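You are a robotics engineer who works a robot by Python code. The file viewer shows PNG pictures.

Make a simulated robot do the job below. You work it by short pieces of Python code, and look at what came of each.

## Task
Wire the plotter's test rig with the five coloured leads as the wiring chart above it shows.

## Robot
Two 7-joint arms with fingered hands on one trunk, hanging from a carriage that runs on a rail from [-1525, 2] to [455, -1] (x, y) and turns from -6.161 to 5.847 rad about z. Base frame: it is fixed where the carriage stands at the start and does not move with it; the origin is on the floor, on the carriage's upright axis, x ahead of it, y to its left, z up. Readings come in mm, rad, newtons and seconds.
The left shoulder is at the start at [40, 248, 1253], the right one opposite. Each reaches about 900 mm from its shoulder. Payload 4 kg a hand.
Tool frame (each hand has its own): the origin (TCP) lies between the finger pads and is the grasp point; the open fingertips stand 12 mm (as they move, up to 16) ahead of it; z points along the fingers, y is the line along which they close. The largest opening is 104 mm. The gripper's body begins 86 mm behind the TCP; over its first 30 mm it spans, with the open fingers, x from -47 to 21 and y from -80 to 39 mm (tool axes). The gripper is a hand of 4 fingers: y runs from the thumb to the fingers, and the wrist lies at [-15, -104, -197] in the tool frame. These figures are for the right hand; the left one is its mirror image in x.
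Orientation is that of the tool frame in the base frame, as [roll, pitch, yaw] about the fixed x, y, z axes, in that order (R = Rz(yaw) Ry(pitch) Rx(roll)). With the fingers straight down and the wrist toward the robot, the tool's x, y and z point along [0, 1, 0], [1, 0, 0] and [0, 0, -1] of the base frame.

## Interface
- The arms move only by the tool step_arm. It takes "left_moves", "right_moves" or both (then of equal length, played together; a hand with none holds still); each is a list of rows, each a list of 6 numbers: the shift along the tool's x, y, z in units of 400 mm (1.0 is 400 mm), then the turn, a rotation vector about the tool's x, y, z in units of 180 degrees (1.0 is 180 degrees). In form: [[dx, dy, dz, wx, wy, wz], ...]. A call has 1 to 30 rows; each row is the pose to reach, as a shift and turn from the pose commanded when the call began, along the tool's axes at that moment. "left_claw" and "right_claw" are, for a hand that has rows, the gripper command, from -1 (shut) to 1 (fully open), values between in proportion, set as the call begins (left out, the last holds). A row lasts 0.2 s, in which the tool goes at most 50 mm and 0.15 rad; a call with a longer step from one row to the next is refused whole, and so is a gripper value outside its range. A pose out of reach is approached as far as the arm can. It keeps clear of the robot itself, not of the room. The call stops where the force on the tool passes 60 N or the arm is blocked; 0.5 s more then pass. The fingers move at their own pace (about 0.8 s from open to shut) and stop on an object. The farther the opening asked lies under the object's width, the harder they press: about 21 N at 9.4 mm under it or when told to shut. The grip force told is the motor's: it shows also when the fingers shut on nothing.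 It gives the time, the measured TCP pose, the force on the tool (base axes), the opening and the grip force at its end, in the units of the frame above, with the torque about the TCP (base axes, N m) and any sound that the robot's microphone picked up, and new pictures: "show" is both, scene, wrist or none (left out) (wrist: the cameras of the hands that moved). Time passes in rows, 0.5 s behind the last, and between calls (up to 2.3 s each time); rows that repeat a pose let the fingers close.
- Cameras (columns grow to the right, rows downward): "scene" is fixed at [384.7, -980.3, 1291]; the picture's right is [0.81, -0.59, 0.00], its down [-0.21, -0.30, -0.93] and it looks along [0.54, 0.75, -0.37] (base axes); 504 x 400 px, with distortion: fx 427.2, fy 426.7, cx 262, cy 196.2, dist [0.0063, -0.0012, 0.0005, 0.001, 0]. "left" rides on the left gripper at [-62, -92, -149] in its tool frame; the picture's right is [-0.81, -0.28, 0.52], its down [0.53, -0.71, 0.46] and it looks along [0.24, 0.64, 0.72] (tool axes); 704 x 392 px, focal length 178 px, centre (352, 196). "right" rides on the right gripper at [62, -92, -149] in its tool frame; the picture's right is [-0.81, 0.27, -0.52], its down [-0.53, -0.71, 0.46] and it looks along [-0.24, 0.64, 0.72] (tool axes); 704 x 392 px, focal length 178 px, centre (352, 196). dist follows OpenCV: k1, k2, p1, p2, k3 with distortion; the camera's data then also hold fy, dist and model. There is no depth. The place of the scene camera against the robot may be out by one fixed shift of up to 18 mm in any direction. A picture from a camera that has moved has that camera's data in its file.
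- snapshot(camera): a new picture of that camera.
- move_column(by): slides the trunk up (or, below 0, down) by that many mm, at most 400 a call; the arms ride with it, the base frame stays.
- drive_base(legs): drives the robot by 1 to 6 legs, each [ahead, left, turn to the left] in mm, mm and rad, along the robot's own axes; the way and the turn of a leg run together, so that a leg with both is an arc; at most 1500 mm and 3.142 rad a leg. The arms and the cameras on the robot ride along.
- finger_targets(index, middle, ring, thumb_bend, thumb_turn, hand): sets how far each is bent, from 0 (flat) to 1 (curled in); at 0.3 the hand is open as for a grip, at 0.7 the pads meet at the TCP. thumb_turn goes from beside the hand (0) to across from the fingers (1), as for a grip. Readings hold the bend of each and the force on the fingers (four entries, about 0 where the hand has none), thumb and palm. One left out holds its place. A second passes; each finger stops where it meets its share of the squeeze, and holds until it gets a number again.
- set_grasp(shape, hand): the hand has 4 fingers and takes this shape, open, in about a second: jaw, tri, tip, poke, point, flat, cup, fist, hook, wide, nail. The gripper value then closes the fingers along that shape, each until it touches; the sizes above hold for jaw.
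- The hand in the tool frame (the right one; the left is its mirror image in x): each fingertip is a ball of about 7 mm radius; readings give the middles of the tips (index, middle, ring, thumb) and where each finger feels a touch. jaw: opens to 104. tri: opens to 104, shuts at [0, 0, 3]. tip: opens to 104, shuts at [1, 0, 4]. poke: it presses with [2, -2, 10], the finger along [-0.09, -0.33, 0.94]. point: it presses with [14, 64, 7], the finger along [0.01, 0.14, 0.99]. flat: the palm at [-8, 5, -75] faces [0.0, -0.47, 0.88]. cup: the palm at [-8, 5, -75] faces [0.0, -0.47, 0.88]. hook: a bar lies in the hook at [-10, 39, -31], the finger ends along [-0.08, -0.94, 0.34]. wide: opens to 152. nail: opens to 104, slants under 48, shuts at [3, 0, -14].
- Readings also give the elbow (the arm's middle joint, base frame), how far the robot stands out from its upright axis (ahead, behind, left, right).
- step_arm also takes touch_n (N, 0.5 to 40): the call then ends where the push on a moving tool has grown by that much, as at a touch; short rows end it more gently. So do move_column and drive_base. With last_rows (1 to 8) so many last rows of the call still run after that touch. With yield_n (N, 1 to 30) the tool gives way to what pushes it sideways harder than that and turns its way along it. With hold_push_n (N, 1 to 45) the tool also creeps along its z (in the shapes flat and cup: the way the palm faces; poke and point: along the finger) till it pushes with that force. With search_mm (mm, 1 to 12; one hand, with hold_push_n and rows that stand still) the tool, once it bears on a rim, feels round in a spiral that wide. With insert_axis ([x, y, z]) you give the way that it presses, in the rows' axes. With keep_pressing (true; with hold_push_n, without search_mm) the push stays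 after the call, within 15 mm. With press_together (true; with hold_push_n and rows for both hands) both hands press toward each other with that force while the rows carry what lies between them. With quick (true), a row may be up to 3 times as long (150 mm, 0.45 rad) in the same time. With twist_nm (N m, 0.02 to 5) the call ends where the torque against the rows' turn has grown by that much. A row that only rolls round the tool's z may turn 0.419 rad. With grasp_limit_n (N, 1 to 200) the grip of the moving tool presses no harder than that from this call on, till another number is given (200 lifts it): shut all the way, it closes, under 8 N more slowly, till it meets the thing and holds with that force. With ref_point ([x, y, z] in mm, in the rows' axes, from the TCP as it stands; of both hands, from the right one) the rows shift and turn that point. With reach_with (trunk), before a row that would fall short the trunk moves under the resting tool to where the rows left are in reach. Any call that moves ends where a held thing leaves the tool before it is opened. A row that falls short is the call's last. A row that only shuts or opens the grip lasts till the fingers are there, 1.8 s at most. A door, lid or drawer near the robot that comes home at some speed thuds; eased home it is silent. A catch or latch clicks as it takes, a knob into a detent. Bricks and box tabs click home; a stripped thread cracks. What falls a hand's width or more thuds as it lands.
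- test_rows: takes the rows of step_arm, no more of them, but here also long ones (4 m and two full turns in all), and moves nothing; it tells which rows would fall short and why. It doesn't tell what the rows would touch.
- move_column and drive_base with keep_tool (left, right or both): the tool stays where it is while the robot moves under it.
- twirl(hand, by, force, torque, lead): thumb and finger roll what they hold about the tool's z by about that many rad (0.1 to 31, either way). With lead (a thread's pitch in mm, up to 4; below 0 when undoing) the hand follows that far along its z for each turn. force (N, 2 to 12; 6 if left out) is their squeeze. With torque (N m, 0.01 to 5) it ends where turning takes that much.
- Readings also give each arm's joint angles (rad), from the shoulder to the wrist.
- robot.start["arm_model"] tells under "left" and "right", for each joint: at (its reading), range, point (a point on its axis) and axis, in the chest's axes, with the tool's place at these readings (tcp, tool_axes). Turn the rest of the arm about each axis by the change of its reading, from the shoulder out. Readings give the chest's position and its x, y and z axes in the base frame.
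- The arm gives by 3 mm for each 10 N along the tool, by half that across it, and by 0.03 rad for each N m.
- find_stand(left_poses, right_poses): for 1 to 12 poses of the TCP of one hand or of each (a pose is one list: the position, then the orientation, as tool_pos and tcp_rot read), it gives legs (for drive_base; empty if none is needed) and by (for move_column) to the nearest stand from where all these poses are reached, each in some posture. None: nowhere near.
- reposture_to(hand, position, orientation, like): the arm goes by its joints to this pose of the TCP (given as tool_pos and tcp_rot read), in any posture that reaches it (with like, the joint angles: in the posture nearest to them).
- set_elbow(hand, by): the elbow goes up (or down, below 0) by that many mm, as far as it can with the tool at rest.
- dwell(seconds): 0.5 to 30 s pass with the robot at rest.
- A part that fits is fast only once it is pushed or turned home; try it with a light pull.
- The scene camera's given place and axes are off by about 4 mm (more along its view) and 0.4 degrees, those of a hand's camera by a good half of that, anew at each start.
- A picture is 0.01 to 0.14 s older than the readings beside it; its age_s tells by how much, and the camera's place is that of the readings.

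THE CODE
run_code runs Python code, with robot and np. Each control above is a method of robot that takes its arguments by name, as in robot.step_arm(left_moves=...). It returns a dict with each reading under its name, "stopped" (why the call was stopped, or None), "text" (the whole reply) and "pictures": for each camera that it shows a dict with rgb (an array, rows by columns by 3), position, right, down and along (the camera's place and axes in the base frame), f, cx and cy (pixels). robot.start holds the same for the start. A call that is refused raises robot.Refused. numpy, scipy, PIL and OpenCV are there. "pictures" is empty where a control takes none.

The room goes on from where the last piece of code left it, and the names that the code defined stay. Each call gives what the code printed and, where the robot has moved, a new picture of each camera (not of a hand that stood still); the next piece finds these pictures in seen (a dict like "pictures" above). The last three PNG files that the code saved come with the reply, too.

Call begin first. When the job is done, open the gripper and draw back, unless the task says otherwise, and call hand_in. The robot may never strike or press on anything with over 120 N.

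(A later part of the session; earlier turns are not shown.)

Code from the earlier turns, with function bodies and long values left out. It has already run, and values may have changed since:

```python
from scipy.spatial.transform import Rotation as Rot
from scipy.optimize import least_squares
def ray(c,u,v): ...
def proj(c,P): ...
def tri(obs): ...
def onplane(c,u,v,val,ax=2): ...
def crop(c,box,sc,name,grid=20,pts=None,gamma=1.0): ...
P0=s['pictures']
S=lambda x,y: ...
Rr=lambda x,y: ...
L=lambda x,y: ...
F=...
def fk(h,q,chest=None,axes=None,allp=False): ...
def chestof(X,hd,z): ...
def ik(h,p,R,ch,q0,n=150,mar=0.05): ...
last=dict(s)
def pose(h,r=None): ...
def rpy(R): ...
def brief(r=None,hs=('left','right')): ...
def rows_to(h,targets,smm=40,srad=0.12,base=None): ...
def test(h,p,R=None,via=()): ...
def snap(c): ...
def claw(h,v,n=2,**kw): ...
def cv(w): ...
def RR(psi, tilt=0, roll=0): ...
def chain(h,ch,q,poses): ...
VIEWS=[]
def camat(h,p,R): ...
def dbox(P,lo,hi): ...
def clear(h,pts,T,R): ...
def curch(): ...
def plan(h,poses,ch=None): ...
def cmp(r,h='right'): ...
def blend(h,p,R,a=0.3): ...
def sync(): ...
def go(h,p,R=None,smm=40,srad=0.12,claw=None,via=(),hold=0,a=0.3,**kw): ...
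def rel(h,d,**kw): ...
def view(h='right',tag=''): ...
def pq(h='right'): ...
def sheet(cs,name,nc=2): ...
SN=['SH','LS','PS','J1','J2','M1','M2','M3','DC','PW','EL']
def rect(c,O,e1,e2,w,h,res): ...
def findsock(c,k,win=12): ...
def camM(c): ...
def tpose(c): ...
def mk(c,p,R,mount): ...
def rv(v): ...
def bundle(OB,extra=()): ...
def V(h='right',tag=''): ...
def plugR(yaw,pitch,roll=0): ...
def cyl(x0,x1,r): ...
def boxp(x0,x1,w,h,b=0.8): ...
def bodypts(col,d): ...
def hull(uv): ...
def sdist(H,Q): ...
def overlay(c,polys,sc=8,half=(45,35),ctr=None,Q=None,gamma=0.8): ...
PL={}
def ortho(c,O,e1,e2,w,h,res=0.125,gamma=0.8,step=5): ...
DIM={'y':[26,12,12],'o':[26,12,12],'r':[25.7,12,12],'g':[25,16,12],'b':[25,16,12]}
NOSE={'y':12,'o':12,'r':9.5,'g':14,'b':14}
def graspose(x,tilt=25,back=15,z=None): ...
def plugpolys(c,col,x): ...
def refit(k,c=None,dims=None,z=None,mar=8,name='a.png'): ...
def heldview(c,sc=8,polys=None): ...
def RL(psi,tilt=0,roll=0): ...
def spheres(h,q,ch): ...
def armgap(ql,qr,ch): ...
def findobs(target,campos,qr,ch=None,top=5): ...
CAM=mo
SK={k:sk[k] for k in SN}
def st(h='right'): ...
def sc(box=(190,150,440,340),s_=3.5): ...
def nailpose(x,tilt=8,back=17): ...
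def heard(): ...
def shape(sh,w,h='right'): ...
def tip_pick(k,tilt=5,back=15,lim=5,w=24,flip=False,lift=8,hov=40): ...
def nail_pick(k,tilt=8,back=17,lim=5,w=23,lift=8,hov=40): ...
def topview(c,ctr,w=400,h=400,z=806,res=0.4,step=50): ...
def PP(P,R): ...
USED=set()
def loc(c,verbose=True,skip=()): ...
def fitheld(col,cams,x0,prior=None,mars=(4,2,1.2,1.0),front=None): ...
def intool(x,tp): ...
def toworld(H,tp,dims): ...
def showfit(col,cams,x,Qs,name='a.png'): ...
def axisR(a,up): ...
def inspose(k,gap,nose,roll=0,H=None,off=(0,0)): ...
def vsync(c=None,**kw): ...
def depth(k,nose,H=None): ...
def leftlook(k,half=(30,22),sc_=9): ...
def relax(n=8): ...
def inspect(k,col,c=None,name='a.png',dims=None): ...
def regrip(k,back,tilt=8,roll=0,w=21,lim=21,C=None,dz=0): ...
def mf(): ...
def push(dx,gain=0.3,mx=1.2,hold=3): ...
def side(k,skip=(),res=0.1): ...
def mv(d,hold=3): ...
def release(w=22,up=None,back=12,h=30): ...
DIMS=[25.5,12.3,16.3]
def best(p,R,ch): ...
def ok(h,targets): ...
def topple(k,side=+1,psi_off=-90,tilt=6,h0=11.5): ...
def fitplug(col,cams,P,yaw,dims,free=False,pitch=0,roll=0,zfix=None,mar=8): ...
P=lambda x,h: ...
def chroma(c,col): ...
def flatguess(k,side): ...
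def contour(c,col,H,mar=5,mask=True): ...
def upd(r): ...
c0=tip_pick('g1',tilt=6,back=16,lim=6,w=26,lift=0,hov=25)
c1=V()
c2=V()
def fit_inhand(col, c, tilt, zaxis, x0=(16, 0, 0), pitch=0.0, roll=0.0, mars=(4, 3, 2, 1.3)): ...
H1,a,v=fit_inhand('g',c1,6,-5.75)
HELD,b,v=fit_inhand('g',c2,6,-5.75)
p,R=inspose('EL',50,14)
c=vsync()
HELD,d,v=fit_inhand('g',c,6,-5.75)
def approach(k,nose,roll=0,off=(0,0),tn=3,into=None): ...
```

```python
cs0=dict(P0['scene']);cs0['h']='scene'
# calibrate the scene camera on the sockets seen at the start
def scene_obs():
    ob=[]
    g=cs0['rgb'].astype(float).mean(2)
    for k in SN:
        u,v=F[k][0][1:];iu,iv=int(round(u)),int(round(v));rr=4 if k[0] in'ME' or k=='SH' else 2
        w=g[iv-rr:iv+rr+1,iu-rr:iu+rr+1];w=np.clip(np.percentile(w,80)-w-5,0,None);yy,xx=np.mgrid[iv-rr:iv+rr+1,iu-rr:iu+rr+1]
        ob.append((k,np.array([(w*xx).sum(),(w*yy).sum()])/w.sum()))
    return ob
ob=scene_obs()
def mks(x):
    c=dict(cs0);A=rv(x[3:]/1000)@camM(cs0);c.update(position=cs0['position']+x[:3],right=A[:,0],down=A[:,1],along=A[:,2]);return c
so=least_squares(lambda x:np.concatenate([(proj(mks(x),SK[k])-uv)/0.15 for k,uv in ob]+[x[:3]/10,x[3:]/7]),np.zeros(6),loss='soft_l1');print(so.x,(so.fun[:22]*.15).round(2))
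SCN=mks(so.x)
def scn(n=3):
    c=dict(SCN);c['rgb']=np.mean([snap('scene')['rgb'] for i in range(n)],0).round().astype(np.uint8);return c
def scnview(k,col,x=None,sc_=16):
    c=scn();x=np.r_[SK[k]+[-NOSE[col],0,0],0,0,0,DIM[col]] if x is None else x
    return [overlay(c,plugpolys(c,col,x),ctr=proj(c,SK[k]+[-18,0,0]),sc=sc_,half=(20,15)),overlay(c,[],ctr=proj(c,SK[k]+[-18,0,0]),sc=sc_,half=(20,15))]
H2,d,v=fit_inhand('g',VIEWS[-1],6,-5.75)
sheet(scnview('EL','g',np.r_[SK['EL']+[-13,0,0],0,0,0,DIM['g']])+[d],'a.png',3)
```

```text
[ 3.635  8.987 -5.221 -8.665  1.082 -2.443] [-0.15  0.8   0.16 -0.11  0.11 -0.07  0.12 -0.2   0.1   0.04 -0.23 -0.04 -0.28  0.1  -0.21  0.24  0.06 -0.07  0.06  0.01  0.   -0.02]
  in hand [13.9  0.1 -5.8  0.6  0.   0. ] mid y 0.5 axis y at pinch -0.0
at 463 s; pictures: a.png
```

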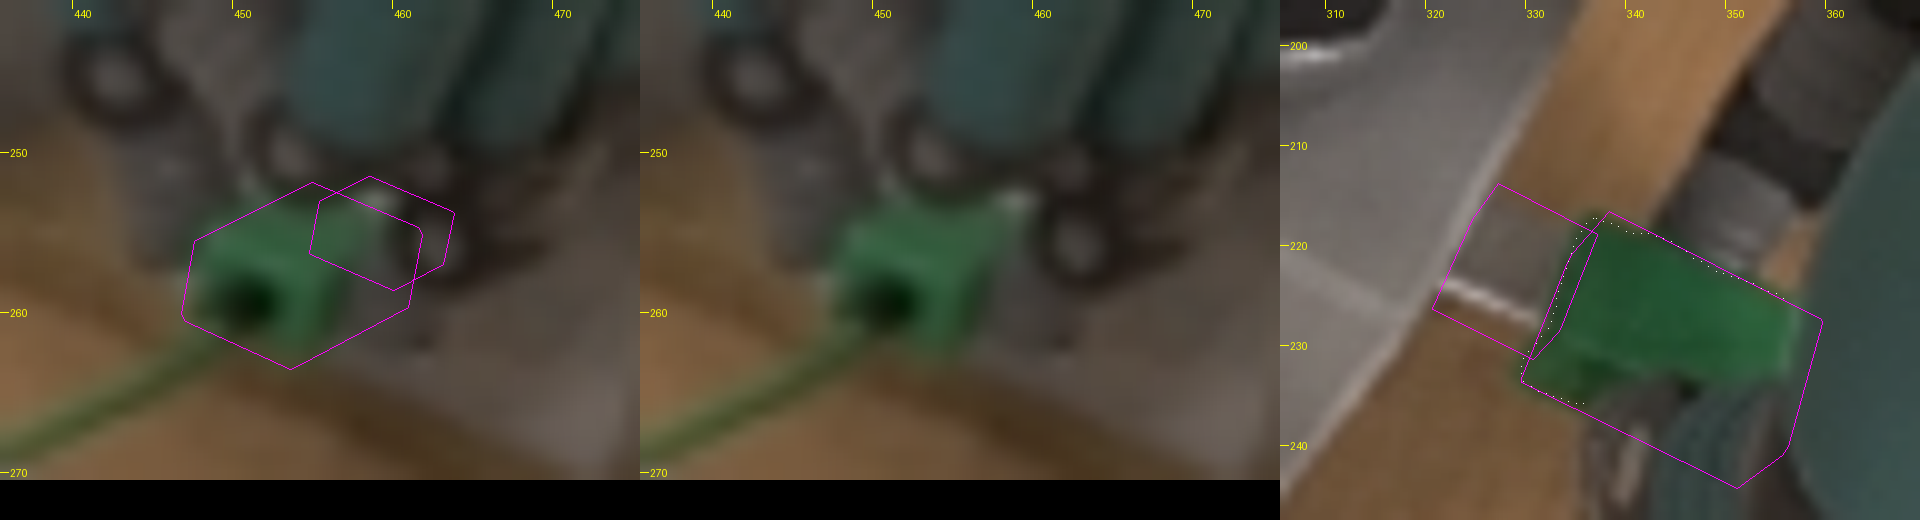

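```python
def search(mm=2.5,n=10,lim=18):
    upd(robot.step_arm(right_moves=[[0]*6]*2,right_claw=-1,grasp_limit_n=lim))
    ax=(pose('right')[1].T@np.array([1.,0,0])).tolist()
    r=upd(robot.step_arm(right_moves=[[0]*6]*3,hold_push_n=n,search_mm=mm,insert_axis=ax));sync()
    print([l for l in r['text'].split('\n') if not l.startswith(('left','right_','chest','trunk','robot x','stands'))]);st()
HELD=H2
search();depth('EL',14.5)
H2,d,v=fit_inhand('g',V(),6,-5.75)
sheet(scnview('EL','g',np.r_[SK['EL']+[-7,0,0],0,0,0,DIM['g']])+[d],'a.png',3)
```

```text
['time_s: 469.2', "right joints allow a turn about the tool's z of: [0.698, -2.094]", 'the right tool went since the first touch: [6.0, -2.1, 0.3]', 'stopped in row 3 (right hand): it sank and bears again, or is held from two sides; the commanded pose is now the measured one']
  pos [1174.7, -578.9, 840.6] F [-4.1, 0.6, 0.4] T [-0.06, 0.0, 0.01] w 11.0 gf 17.5 ff [16.7, 0.0, 0.0, 0.0, 17.6, 0.0] tips [-1.0, 12.5, 3.8] [0.0, -13.1, 1.9] touch [[-0.4, 8.7, 4.1], None, None, [0.3, -8.3, 2.3]]
  tip rel socket [ 6.5 -0.4 -1.8]
  in hand [14.2 -0.2 -5.8 -0.4  0.   0. ] mid y 0.3 axis y at pinch -0.1
at 469 s; pictures: scene, right, a.png
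```

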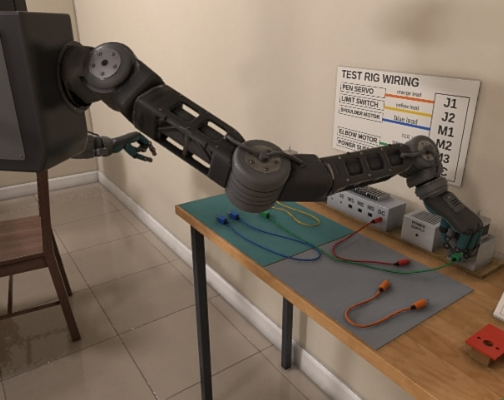

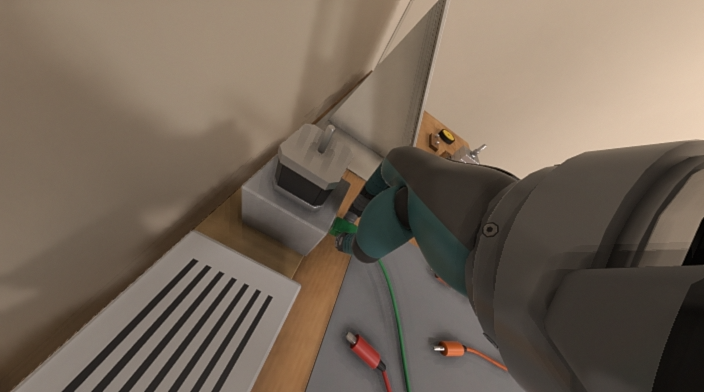

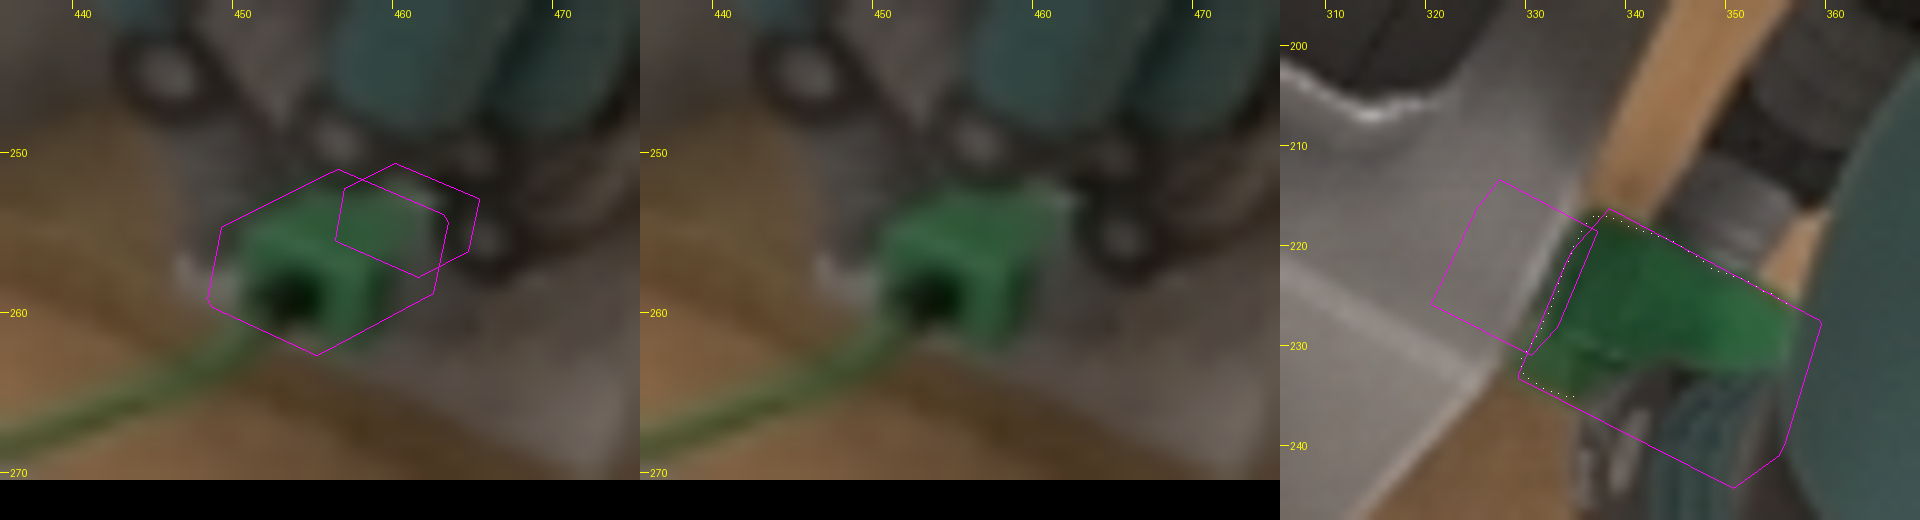

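```python
def snapped(): return 'snap' in last['text'].split('heard')[-1] if 'heard' in last['text'] else False
def seat(fmax=18,n=14,dx=1.5,ffz=0.3,gain=0.45):
    upd(robot.step_arm(right_moves=[[0]*6]*3,right_claw=-1,grasp_limit_n=21))
    for i in range(n):
        f=mf();d=np.r_[dx if f[0]>-fmax else 0,np.clip(f[1:]*gain,-1,1)];d[2]+=ffz*(d[0]>0 and f[0]<-3)
        if d[0]==0 and np.abs(f[1:]).max()<0.7: return False
        mv(d)
        if snapped(): return True
    return False
print(seat());st();depth('EL',14.5)
H2,d,v=fit_inhand('g',V(),6,-5.75)
sheet(scnview('EL','g',np.r_[SK['EL'],0,0,0,DIM['g']])+[d],'a.png',3)
```

```text
d [1.5 0.2 0.5] F [-5.54  0.19  0.27] T [-0.04, 0.03, 0.05] pinch [1175.2 -578.7  837.1] gf 20.8 
  d [1.5 0.1 0.4] F [-8.02  0.38  0.66] T [-0.05, 0.03, 0.0] pinch [1177.2 -578.8  839.2] gf 21.0 
  d [1.5 0.2 0.6] F [-10.04   0.23   0.7 ] T [-0.02, 0.0, -0.02] pinch [1177.2 -578.7  837.9] gf 20.6 
  d [1.5 0.1 0.6] F [-11.63   1.29   0.45] T [-0.01, 0.04, -0.03] pinch [1177.7 -579.6  837.8] gf 21.1 
  d [1.5 0.6 0.5] F [-12.79   0.02   0.32] T [-0.02, 0.02, 0.0] pinch [1177.6 -578.6  837.7] gf 20.8 
  d [1.5 0.  0.4] F [-14.14   0.94   0.43] T [-0.04, 0.04, 0.01] pinch [1179.7 -578.3  838.5] gf 20.5 
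  d [1.5 0.4 0.5] F [-16.12   0.88   0.9 ] T [-0.03, 0.04, -0.01] pinch [1179.  -578.2  838.4] gf 21.3 
  d [1.5 0.4 0.7] F [-15.65   0.14  -0.6 ] T [-0.02, 0.05, -0.16] pinch [1178.9 -577.1  840.3] gf 21.4 
  d [1.5 0.1 0. ] F [-16.48   0.57   0.08] T [-0.04, 0.06, -0.09] pinch [1180.2 -577.2  840.2] gf 21.7 
  d [1.5 0.3 0.3] F [-18.01   1.02   0.96] T [-0.01, 0.07, -0.15] pinch [1179.9 -577.9  839.7] gf 20.9 
  d [0.  0.5 0.4] F [-17.04   0.02  -0.31] T [-0.04, 0.08, -0.12] pinch [1180.1 -577.8  839.8] gf 20.5 
  d [1.5 0.  0.2] F [-18.45   0.82   0.34] T [-0.06, 0.1, -0.15] pinch [1182.5 -577.4  838.7] gf 21.2 
  d [0.  0.4 0.2] F [-17.61   0.04  -0.31] T [-0.03, 0.07, -0.12] pinch [1182.6 -577.3  838.7] gf 20.7 
  d [1.5 0.  0.2] F [-18.52   0.23   0.16] T [-0.06, 0.03, -0.19] pinch [1182.1 -578.5  838.6] gf 21.1 
False
  pos [1184.5, -578.9, 841.8] F [-19.0, -0.5, -0.3] T [-0.06, 0.03, -0.19] w 9.1 gf 21.1 ff [19.2, 0.0, 0.0, 0.0, 20.6, 0.0] tips [0.9, 12.1, 4.1] [-6.1, -13.3, 1.8] touch [[0.1, 9.0, 3.2], None, None, [-6.5, -7.4, 1.8]]
  tip rel socket [16.2 -0.7 -0.9]
  in hand [15.8  2.4 -5.8  5.8  0.   0. ] mid y 0.6 axis y at pinch 0.8
at 485 s; pictures: scene, right, left, a.png
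```

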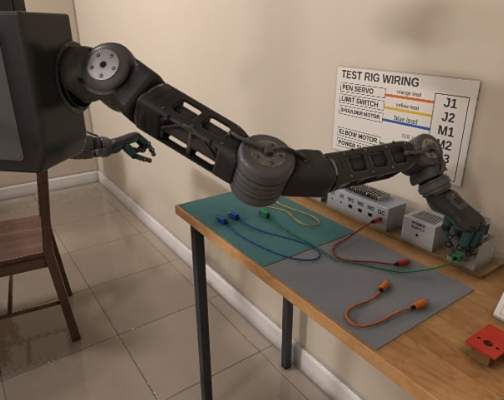

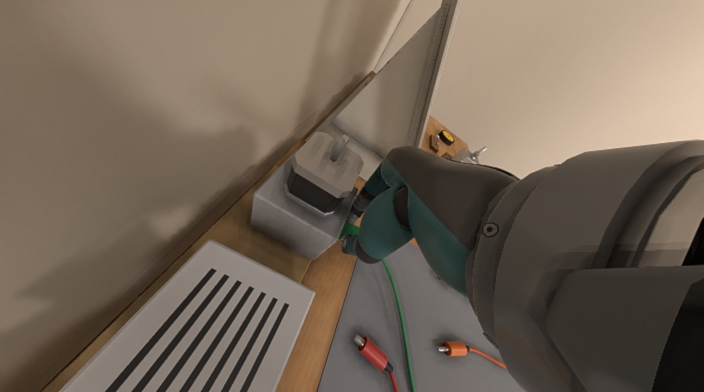

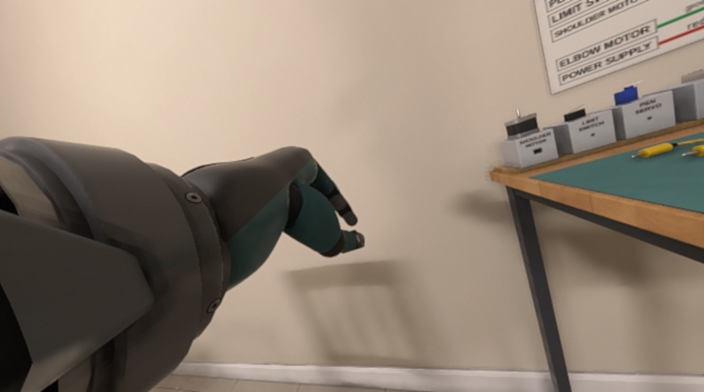

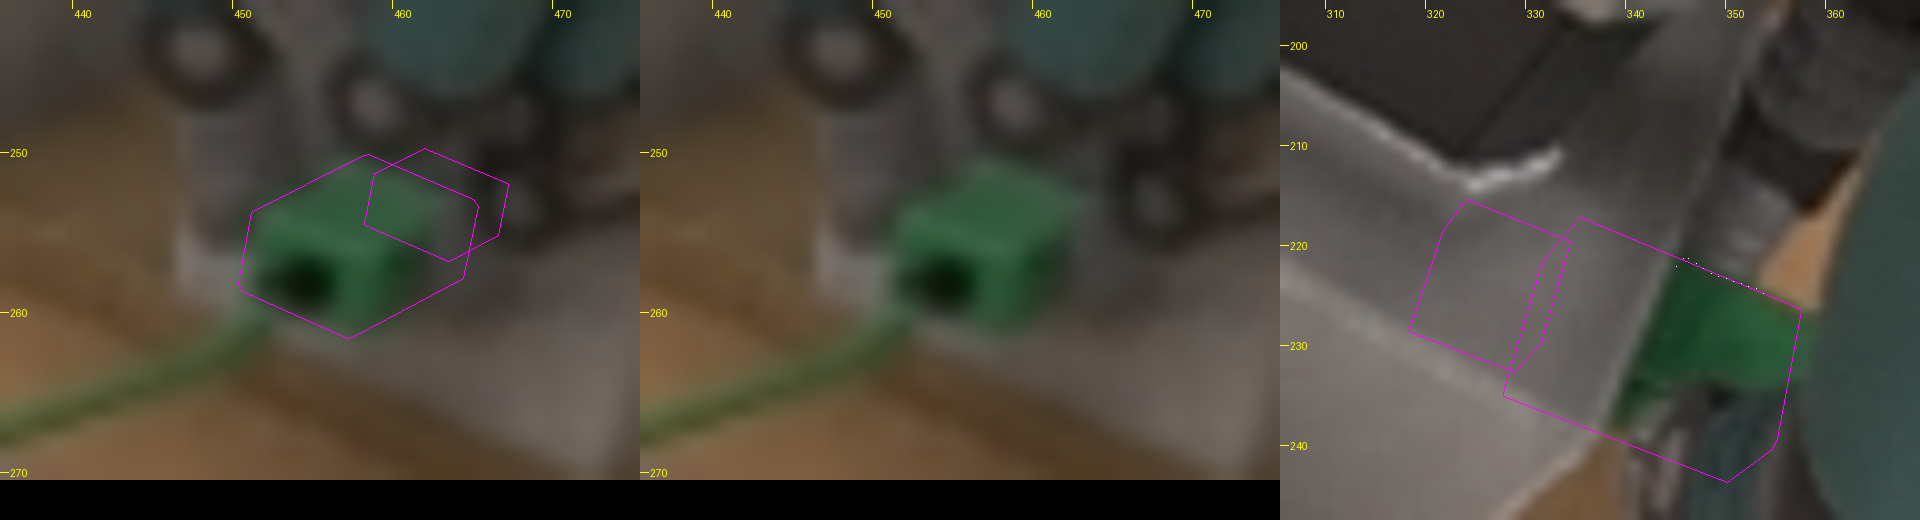

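```python
release(w=24)
go('right',(1125,-590,885),RR(0,8),hold=1);st()
USED.add('EL');c=inspect('EL','g')
```

```text
d [-5.   0.1  0. ] F [-10.65  -3.27  -4.11] T [-0.01, 0.02, -0.1] pinch [1182.3 -577.1  839.9] gf 21.3 
  d [-5.  -1.  -1.2] F [-4.01 -2.28 -4.93] T [0.01, 0.02, -0.08] pinch [1180.5 -578.1  841. ] gf 20.6 
  d [-2.  -0.7 -1.5] F [-0.89 -2.05 -5.45] T [0.0, 0.01, -0.12] pinch [1180.9 -577.8  841.8] gf 21.0 
  pos [1125.4, -588.9, 886.1] F [-0.1, 0.2, -0.5] T [0.02, -0.02, -0.01] w 24.9 gf 0.1 ff [0.0, 0.0, 0.0, 0.0, 0.0, 0.0] tips [0.2, 19.3, 3.5] [-1.2, -20.0, 2.7] touch [[-0.1, 9.0, 3.7], None, None, [-3.3, -7.8, 2.8]]
loc right ['PW'] [ 0.45 -0.18  0.04 -0.02 -0.1  -0.28] res 0.012
at 494 s; pictures: scene, right, left, a.png
```

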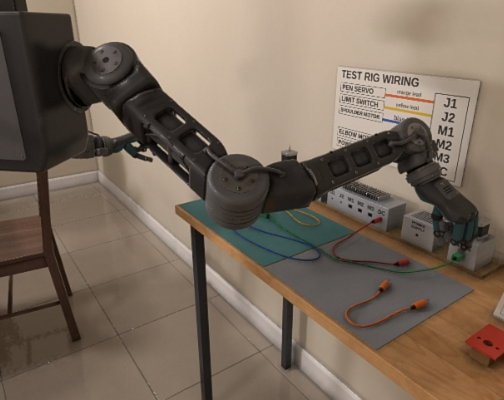

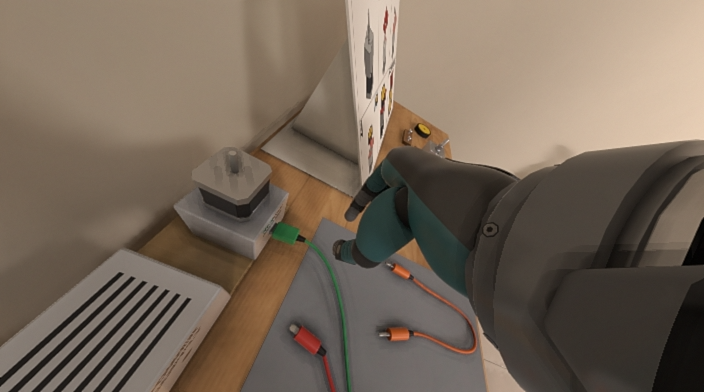

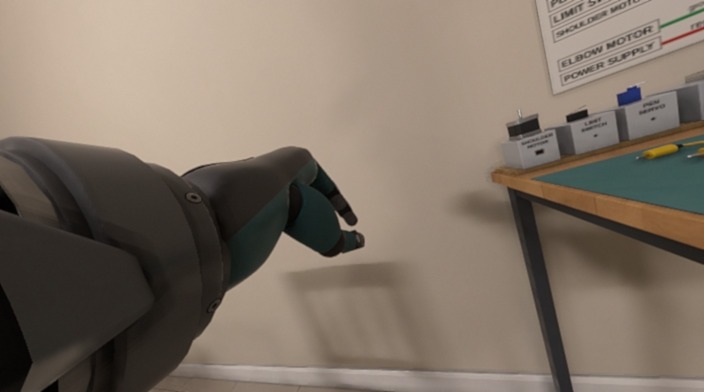

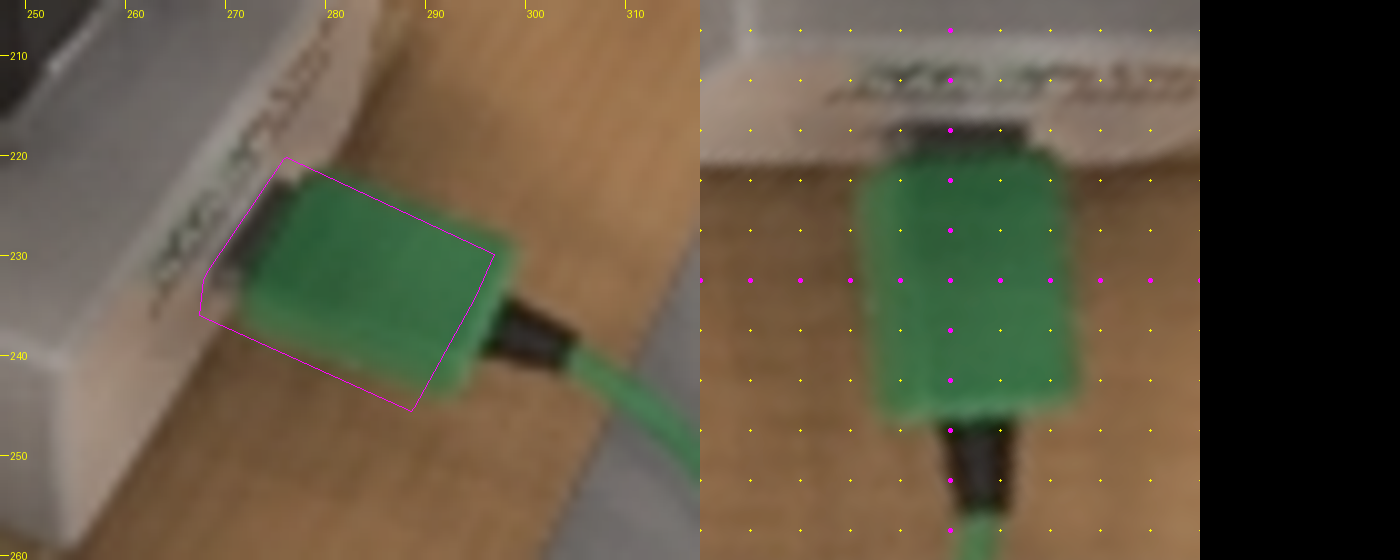

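```python
def moment(k):
    F_=mf();T=np.array(last['right_wrist_torque'])*1000;r=pose('right')[0]-(SK[k]+[5,0,0])
    return T+np.cross(r,F_),r
def seat(k,fmax=19,n=16,dx=1.5,ffz=0.3,gain=0.6):
    upd(robot.step_arm(right_moves=[[0]*6]*3,right_claw=-1,grasp_limit_n=21))
    for i in range(n):
        f=mf();M,r=moment(k);kk=2.2*abs(r[0])
        d=np.r_[dx if f[0]>-fmax else 0,np.clip(np.array([-M[2],M[1]])/kk*gain,-1,1)];d[2]+=ffz*(d[0]>0 and f[0]<-3)
        print(' M',M[1:].round(0),end='');mv(d)
        if snapped(): return True
    return False
TIPE=np.array([0.3,-0.5,3.2])
regrip('EL',3.3+17,tilt=18,w=24,C=TIPE)
print(seat('EL'));st()
sheet(scnview('EL','g',np.r_[SK['EL'],0,0,0,DIM['g']])+[heldview(V())],'a.png',3)
```

```text
loc right ['PW'] [ 0.71 -0.11  0.13  0.05 -0.11 -0.29] res 0.012
  vis-cmd [-0.23  0.19 -1.03] [ 1.9 -1.7 -1.7]
  pos [1175.5, -576.4, 840.7] F [1.0, 0.4, 0.4] T [-0.04, -0.02, -0.01] w 24.9 gf 0.0 ff [0.1, 0.0, 0.0, 0.0, 0.0, 0.0] tips [0.2, 19.3, 3.5] [-1.2, -20.0, 2.7] touch [[-0.1, 9.0, 3.7], None, None, [-3.3, -7.8, 2.8]]
  pos [1174.8, -578.0, 840.1] F [-1.3, -1.5, 0.0] T [-0.02, -0.01, 0.0] w 13.1 gf 6.0 ff [5.6, 0.0, 0.0, 0.1, 4.4, 0.1] tips [1.0, 12.4, 4.8] [-0.1, -14.9, 2.5] touch [[0.9, 7.8, 4.1], None, None, [0.4, -9.2, 2.9]]
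  pos [1175.0, -577.9, 840.0] F [-0.3, -0.4, 0.1] T [0.0, 0.0, 0.0] w 11.8 gf 21.4 ff [19.3, 0.0, 0.0, 0.0, 18.1, 0.0] tips [1.2, 10.4, 3.5] [-0.4, -13.9, 2.5] touch [[1.7, 7.5, 3.6], None, None, [0.5, -8.4, 1.7]]
 M [-11.  32.]  d [ 1.5 -0.3 -0.1] F [-3.72 -0.37  0.36] T [-0.04, -0.01, 0.0] pinch [1175.2 -576.4  836.7] gf 21.6 
 M [-12.   5.]  d [ 1.5 -0.   0.2] F [-5.27 -0.66 -0.06] T [-0.02, 0.02, -0.02] pinch [1175.4 -576.5  836.8] gf 20.8 
 M [  1. -10.]  d [1.5 0.1 0.3] F [-7.4  -0.61  0.26] T [-0.01, -0.01, 0.0] pinch [1175.5 -576.4  836.5] gf 21.2 
 M [-25.   6.]  d [ 1.5 -0.1  0. ] F [-7.47 -0.42  0.11] T [0.01, 0.02, 0.02] pinch [1175.6 -576.4  836.9] gf 21.9 
 M [-2. 21.]  d [ 1.5 -0.2  0.3] F [-9.53 -0.34  0.63] T [0.04, 0.01, 0.03] pinch [1178.3 -576.9  837.7] gf 21.1 
 M [-14.  20.]  d [ 1.5 -0.2  0.1] F [-9.4  -0.37  0.62] T [0.01, -0.01, -0.01] pinch [1180.  -577.1  836.7] gf 21.0 
  !! heard: snap
True
  pos [1179.2, -579.0, 839.3] F [-9.7, 0.2, 0.4] T [0.01, -0.01, -0.01] w 11.7 gf 21.0 ff [19.0, 0.1, 0.0, 0.1, 19.4, 0.1] tips [1.2, 10.4, 3.5] [-1.3, -14.2, 1.9] touch [[0.7, 7.9, 3.8], None, None, [-2.1, -9.2, 1.8]]
  !! heard: snap
at 508 s; pictures: scene, right, a.png
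```

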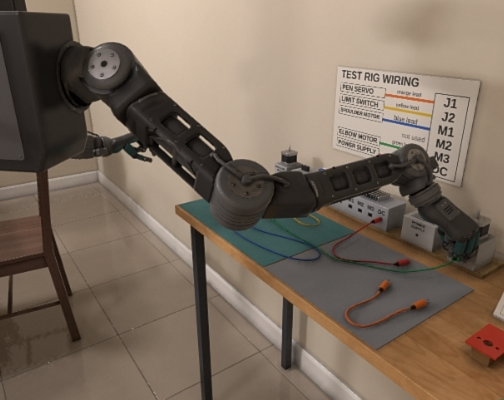

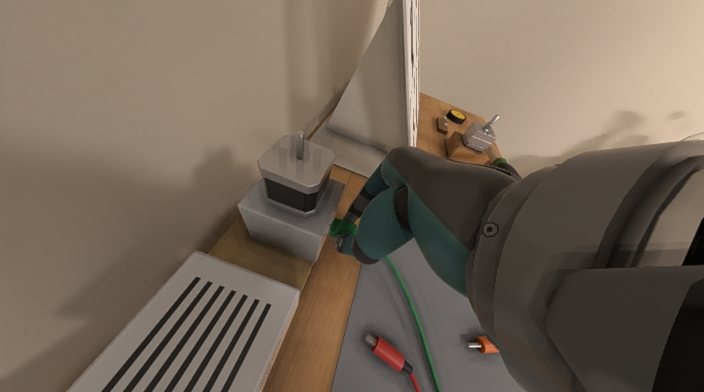

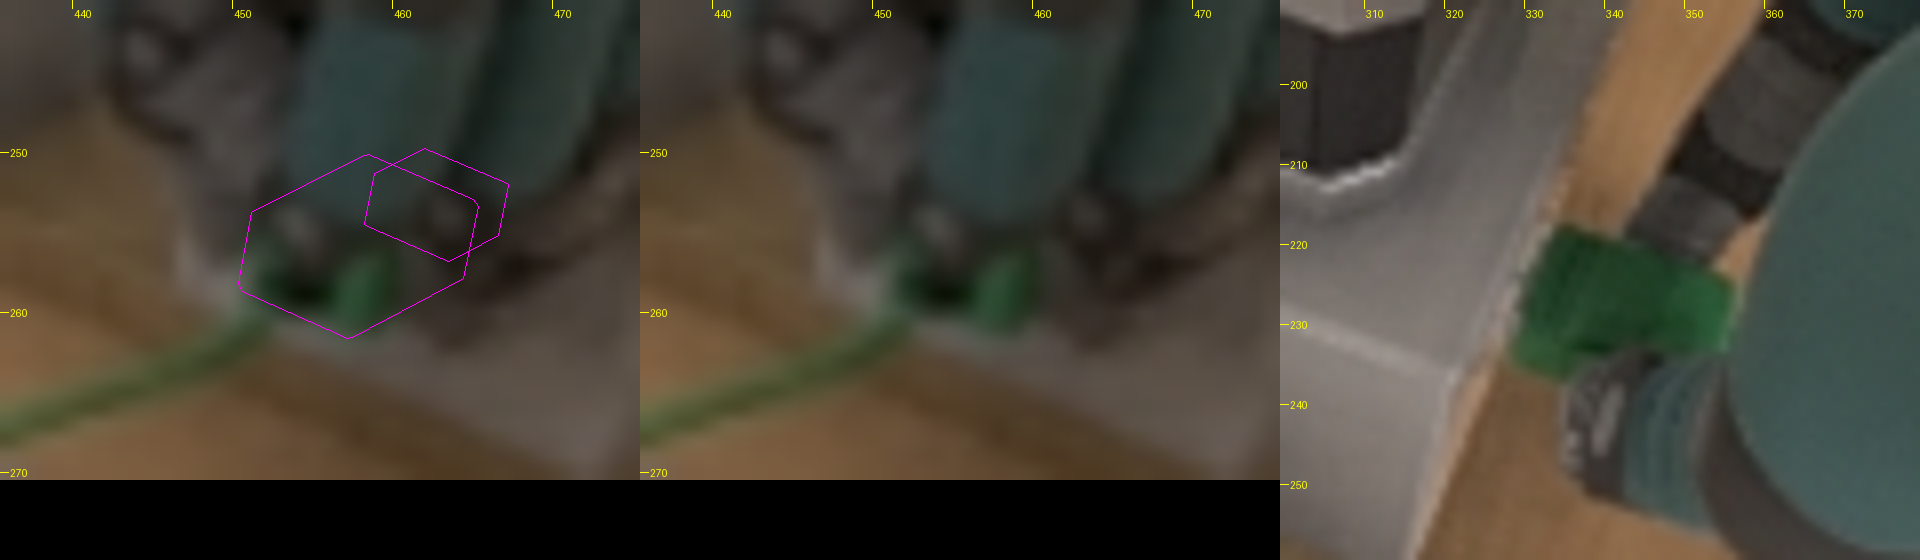

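```python
mv((2,0,0.3));release(w=24)
go('right',(1125,-590,885),RR(0,8),hold=1);st()
c=inspect('EL','g')
```

```text
d [2.  0.  0.3] F [-11.44   0.09   0.13] T [0.02, 0.03, 0.0] pinch [1180.5 -576.   837.3] gf 21.5 
  d [-5.  0.  0.] F [-6.88  1.11 -0.8 ] T [-0.03, 0.03, 0.02] pinch [1180.1 -575.7  836.9] gf 20.8 
  d [-3.4  0.3 -0.2] F [-2.5  -0.92 -3.55] T [0.04, -0.01, 0.02] pinch [1180.  -575.3  837.2] gf 21.3 
  d [-1.2 -0.3 -1.1] F [-0.34  0.12 -3.57] T [0.0, 0.0, 0.02] pinch [1180.  -575.   837.2] gf 20.8 
  pos [1125.1, -588.6, 886.0] F [0.8, -0.8, 1.2] T [0.03, -0.02, -0.04] w 23.2 gf 0.0 ff [0.0, 0.0, 0.0, 0.0, 0.1, 0.0] tips [0.0, 18.6, 3.7] [0.4, -19.3, 3.7] touch [[1.3, 7.0, 4.0], None, None, [0.5, -9.7, 2.5]]
loc right ['PW'] [-0.24  0.03 -0.04 -0.01  0.06  0.14] res 0.0
at 516 s; pictures: scene, right, a.png
```

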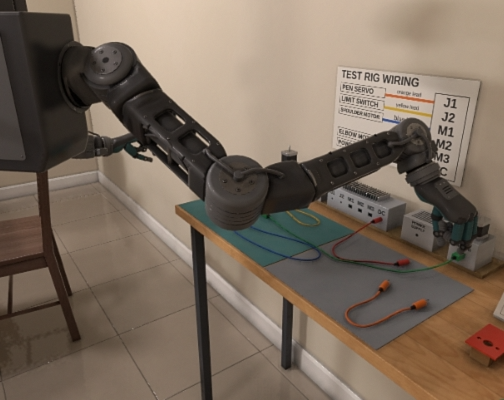

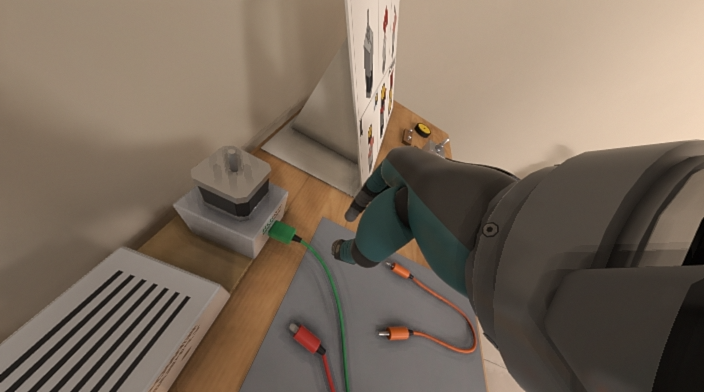

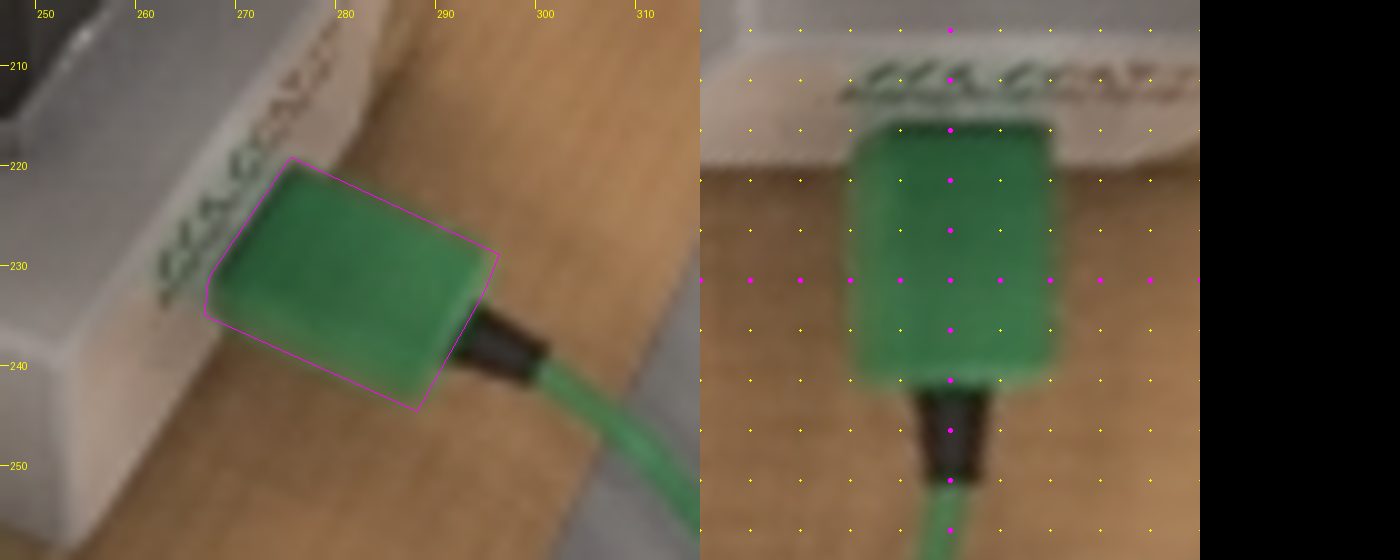

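```python
go('right',(1080,-400,900),RR(30,10))
r=upd(robot.move_column(by=130,keep_tool='right'));sync();print(r['stopped'],r['chest position'])
go('right',(1020,-220,868),RR(80,10),hold=1);pq();c=vsync()
topview(c,(1000,-170),340,280,z=808,res=0.3,step=20).save('a.png')
```

```text
None [449.2, 0.1, 1322.2]
right [1017.8 -219.7  869. ] q [-0.922, 0.353, 0.66, 2.149, 0.368, -0.878, 0.866] elb [589.8, -397.5, 1123.1] clr 90 kn F [0.7, 0.7, 0.2] w 23.2
loc right ['SH', 'LS', 'PS', 'J1', 'J2', 'M1'] [-0.53 -0.12 -0.06 -2.49  0.11  1.56] res 0.048
  vis-cmd [-1.37 -0.97  0.16] [-3.5  1.9  2.1]
at 523 s; pictures: scene, right, left, a.png
```

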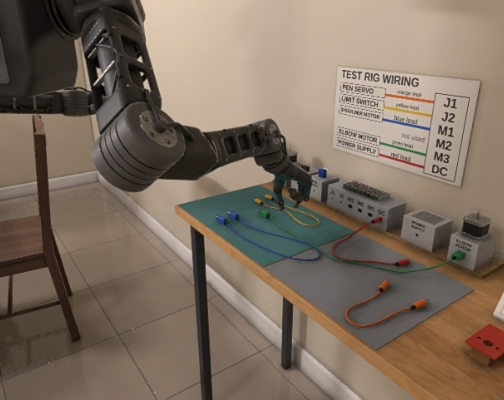

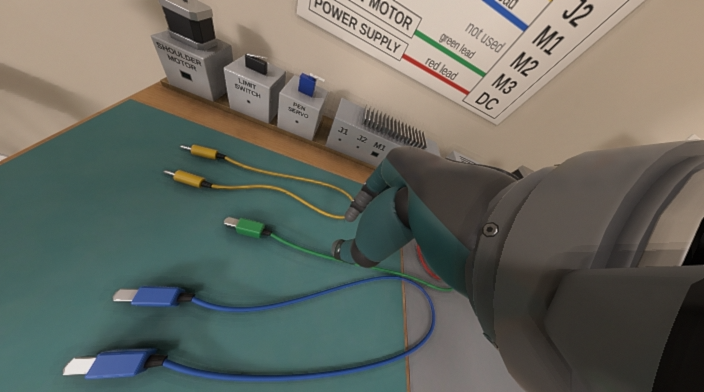

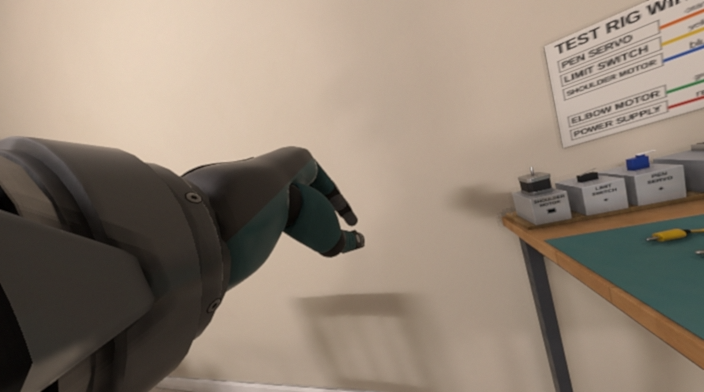

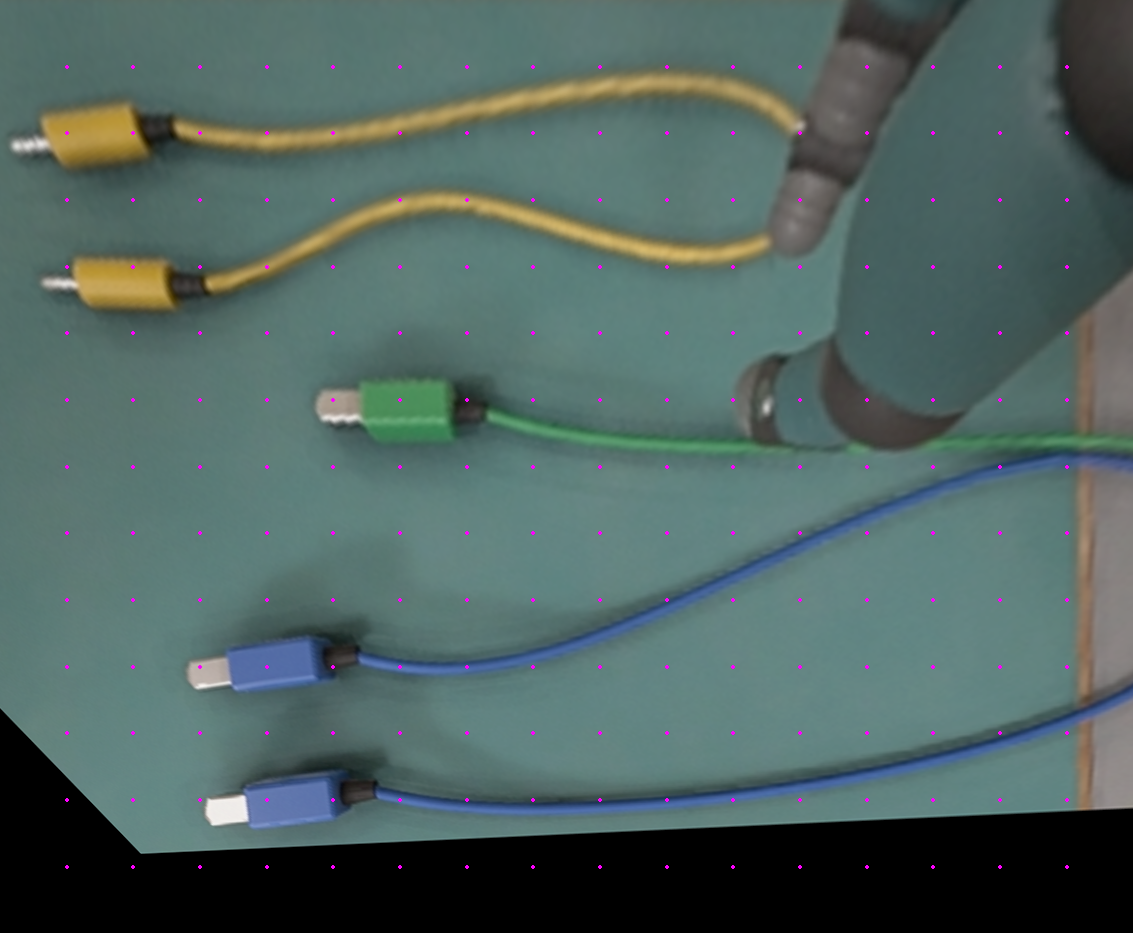

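```python
PL['g2']=np.r_[1017,-111,810.6,90,0,0,DIMS];refit('g2',c,dims=DIMS,name=None)
go('right',(1005,-160,875),RR(40,10),claw=cv(7))
topple('g2',-1,psi_off=-90,tilt=10)
PL['g2']=flatguess('g2',-1)
p,R=graspose(PL['g2'],6,16)
go('right',p+R[:,0]*-45+[0,0,40],R,claw=cv(26),srad=0.14,hold=1);pq()
refit('g2',vsync())
```

```text
g2 [1014.9 -111.3  810.6   91.5    0.     0.    25.5   12.3   16.3] 0.54 moved [-2.1 -0.3  0.   1.5]
right [ 996.8 -122.7  827.6] q [-0.264, 0.154, 0.23, 1.922, -0.445, -1.901, 2.082] elb [660.7, -223.7, 1006.5] clr 47 kn F [0.2, -0.5, 0.1] w 5.2
  pos [996.7, -123.0, 817.1] F [-0.3, -0.3, -1.1] T [0.0, -0.02, 0.02] w 5.2 gf 0.1 ff [0.0, 0.0, 0.0, 0.0, 0.0, 0.1] tips [1.2, 9.8, 3.7] [0.5, -11.4, 3.4] touch [[1.3, 7.0, 4.0], None, None, [0.5, -9.7, 2.5]]
  pos [1023.9, -122.7, 829.9] F [1.0, -0.1, -0.5] T [0.0, -0.01, 0.0] w 6.1 gf 0.0 ff [0.1, 0.1, 0.0, 0.1, 0.1, 0.0] tips [0.8, 11.4, 3.8] [0.5, -11.4, 3.4] touch [[1.3, 7.0, 4.0], None, None, [0.5, -9.7, 2.5]]
right [1031.5 -171.6  850.8] q [-0.977, 0.67, 0.49, 2.091, 0.297, -0.801, 1.063] elb [675.5, -426.6, 1163.6] clr 73 kn F [-0.1, 0.0, 0.0] w 23.4
loc right ['SH', 'LS', 'PS'] [ 0.4  -0.89  0.67  0.15 -0.41 -0.65] res 0.048
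  vis-cmd [ 0.84 -1.8   0.67] [ 0.9 -1.4 -1.7]
g2 [1034.9 -114.   808.6   83.1    0.     0.    25.5   16.3   12.3] 0.31 moved [ 5.7 -3.1 -0.1 -8.4]
at 535 s; pictures: scene, right, a.png
```

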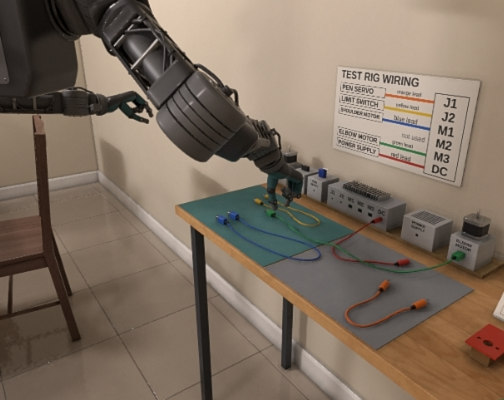

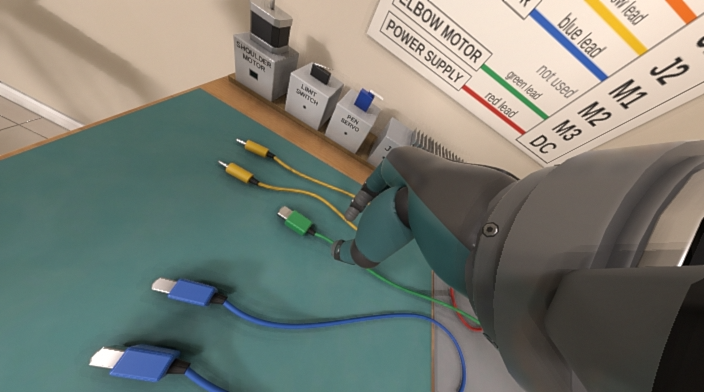

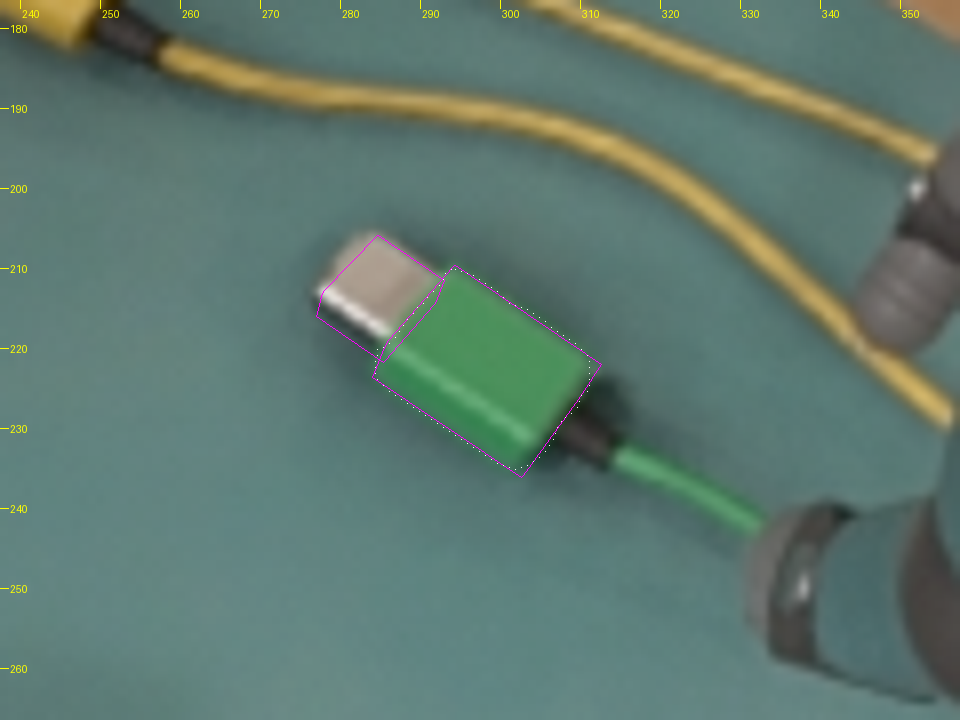

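```python
p,R=graspose(PL['g2'],7,16)
assert ok('right',[(p+[0,0,30],R),(p+[0,0,-6],R)])
c0=tip_pick('g2',tilt=7,back=16,lim=6,w=26,lift=0,hov=25)
c1=V()
rel('right',(0,0,12),smm=4);upd(robot.step_arm(right_moves=[[0]*6]*2,right_claw=-1,grasp_limit_n=11));st()
H1,a,v=fit_inhand('g',c1,7,-5.75);HELD=H1
p,R=inspose('M3',55,14.5)
path=[((1010,-200,880),RR(65,7)),((985,-300,925),RR(25,10)),((1040,-328,890),RR(0,8)),(p+[-8,0,0],R)]
assert ok('right',path+[inspose('M3',-20,14.5)])
go('right',*path[-1],via=path[:-1],smm=15,srad=0.1);go('right',p,R,smm=4,hold=2);st();pq()
c=vsync();HELD,d,v=fit_inhand('g',c,7,-5.75)
sheet([a,d],'a.png',2)
```

```text
right [1032.  -129.   822.2] q [-0.742, 0.579, 0.311, 2.039, 0.098, -0.958, 1.192] elb [676.6, -387.8, 1105.7] clr 44 kn F [0.6, -0.1, -0.1] w 23.4
STOP stopped in row 7 (right hand): the force on the tool changed by as much as was asked; the commanded pose now lies on the row's line, as far along as the tool got
  pos [1033.2, -129.2, 814.5] F [-0.4, -0.8, 3.2] T [0.0, -0.02, 0.0] w 10.5 gf 5.9 ff [9.1, 0.1, 0.0, 0.0, 6.7, 0.0] tips [1.2, 11.5, 3.7] [0.7, -16.3, 2.8] touch [[1.5, 8.3, 5.8], None, None, [-0.3, -10.1, 2.7]]
  pos [1033.7, -128.2, 825.3] F [0.5, 0.8, -0.3] T [0.0, -0.02, 0.0] w 8.2 gf 10.9 ff [11.1, 0.0, 0.1, 0.0, 11.1, 0.0] tips [0.8, 12.4, 5.0] [0.3, -13.7, 3.4] touch [[0.9, 7.8, 4.6], None, None, [1.1, -9.0, 3.6]]
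  in hand [16.1  2.  -5.8 -0.2  0.   0. ] mid y 2.4 axis y at pinch 2.1
  pos [1110.6, -329.8, 839.8] F [-0.8, -0.5, 0.4] T [-0.04, 0.03, -0.01] w 7.6 gf 11.5 ff [11.0, 0.1, 0.0, 0.0, 11.1, 0.0] tips [0.8, 12.4, 5.0] [0.3, -13.7, 3.4] touch [[1.1, 8.0, 5.5], None, None, [-0.9, -8.6, 3.4]]
right [1110.6 -329.8  839.8] q [-0.305, 0.457, 0.628, 1.618, -0.108, -1.667, 1.833] elb [726.2, -305.1, 1042.6] clr 61 kn F [-0.8, -0.5, 0.4] w 7.6
loc right ['J2', 'M1', 'M2'] [-0.84  0.06 -0.68  0.4   0.21 -3.5 ] res 0.16799999999999998
  vis-cmd [-2.04 -0.26 -1.5 ] [ 1.6 -1.6 -7.8]
  in hand [16.2  0.7 -5.8 -2.6  0.   0. ] mid y 0.6 axis y at pinch 1.4
at 549 s; pictures: scene, right, a.png
```

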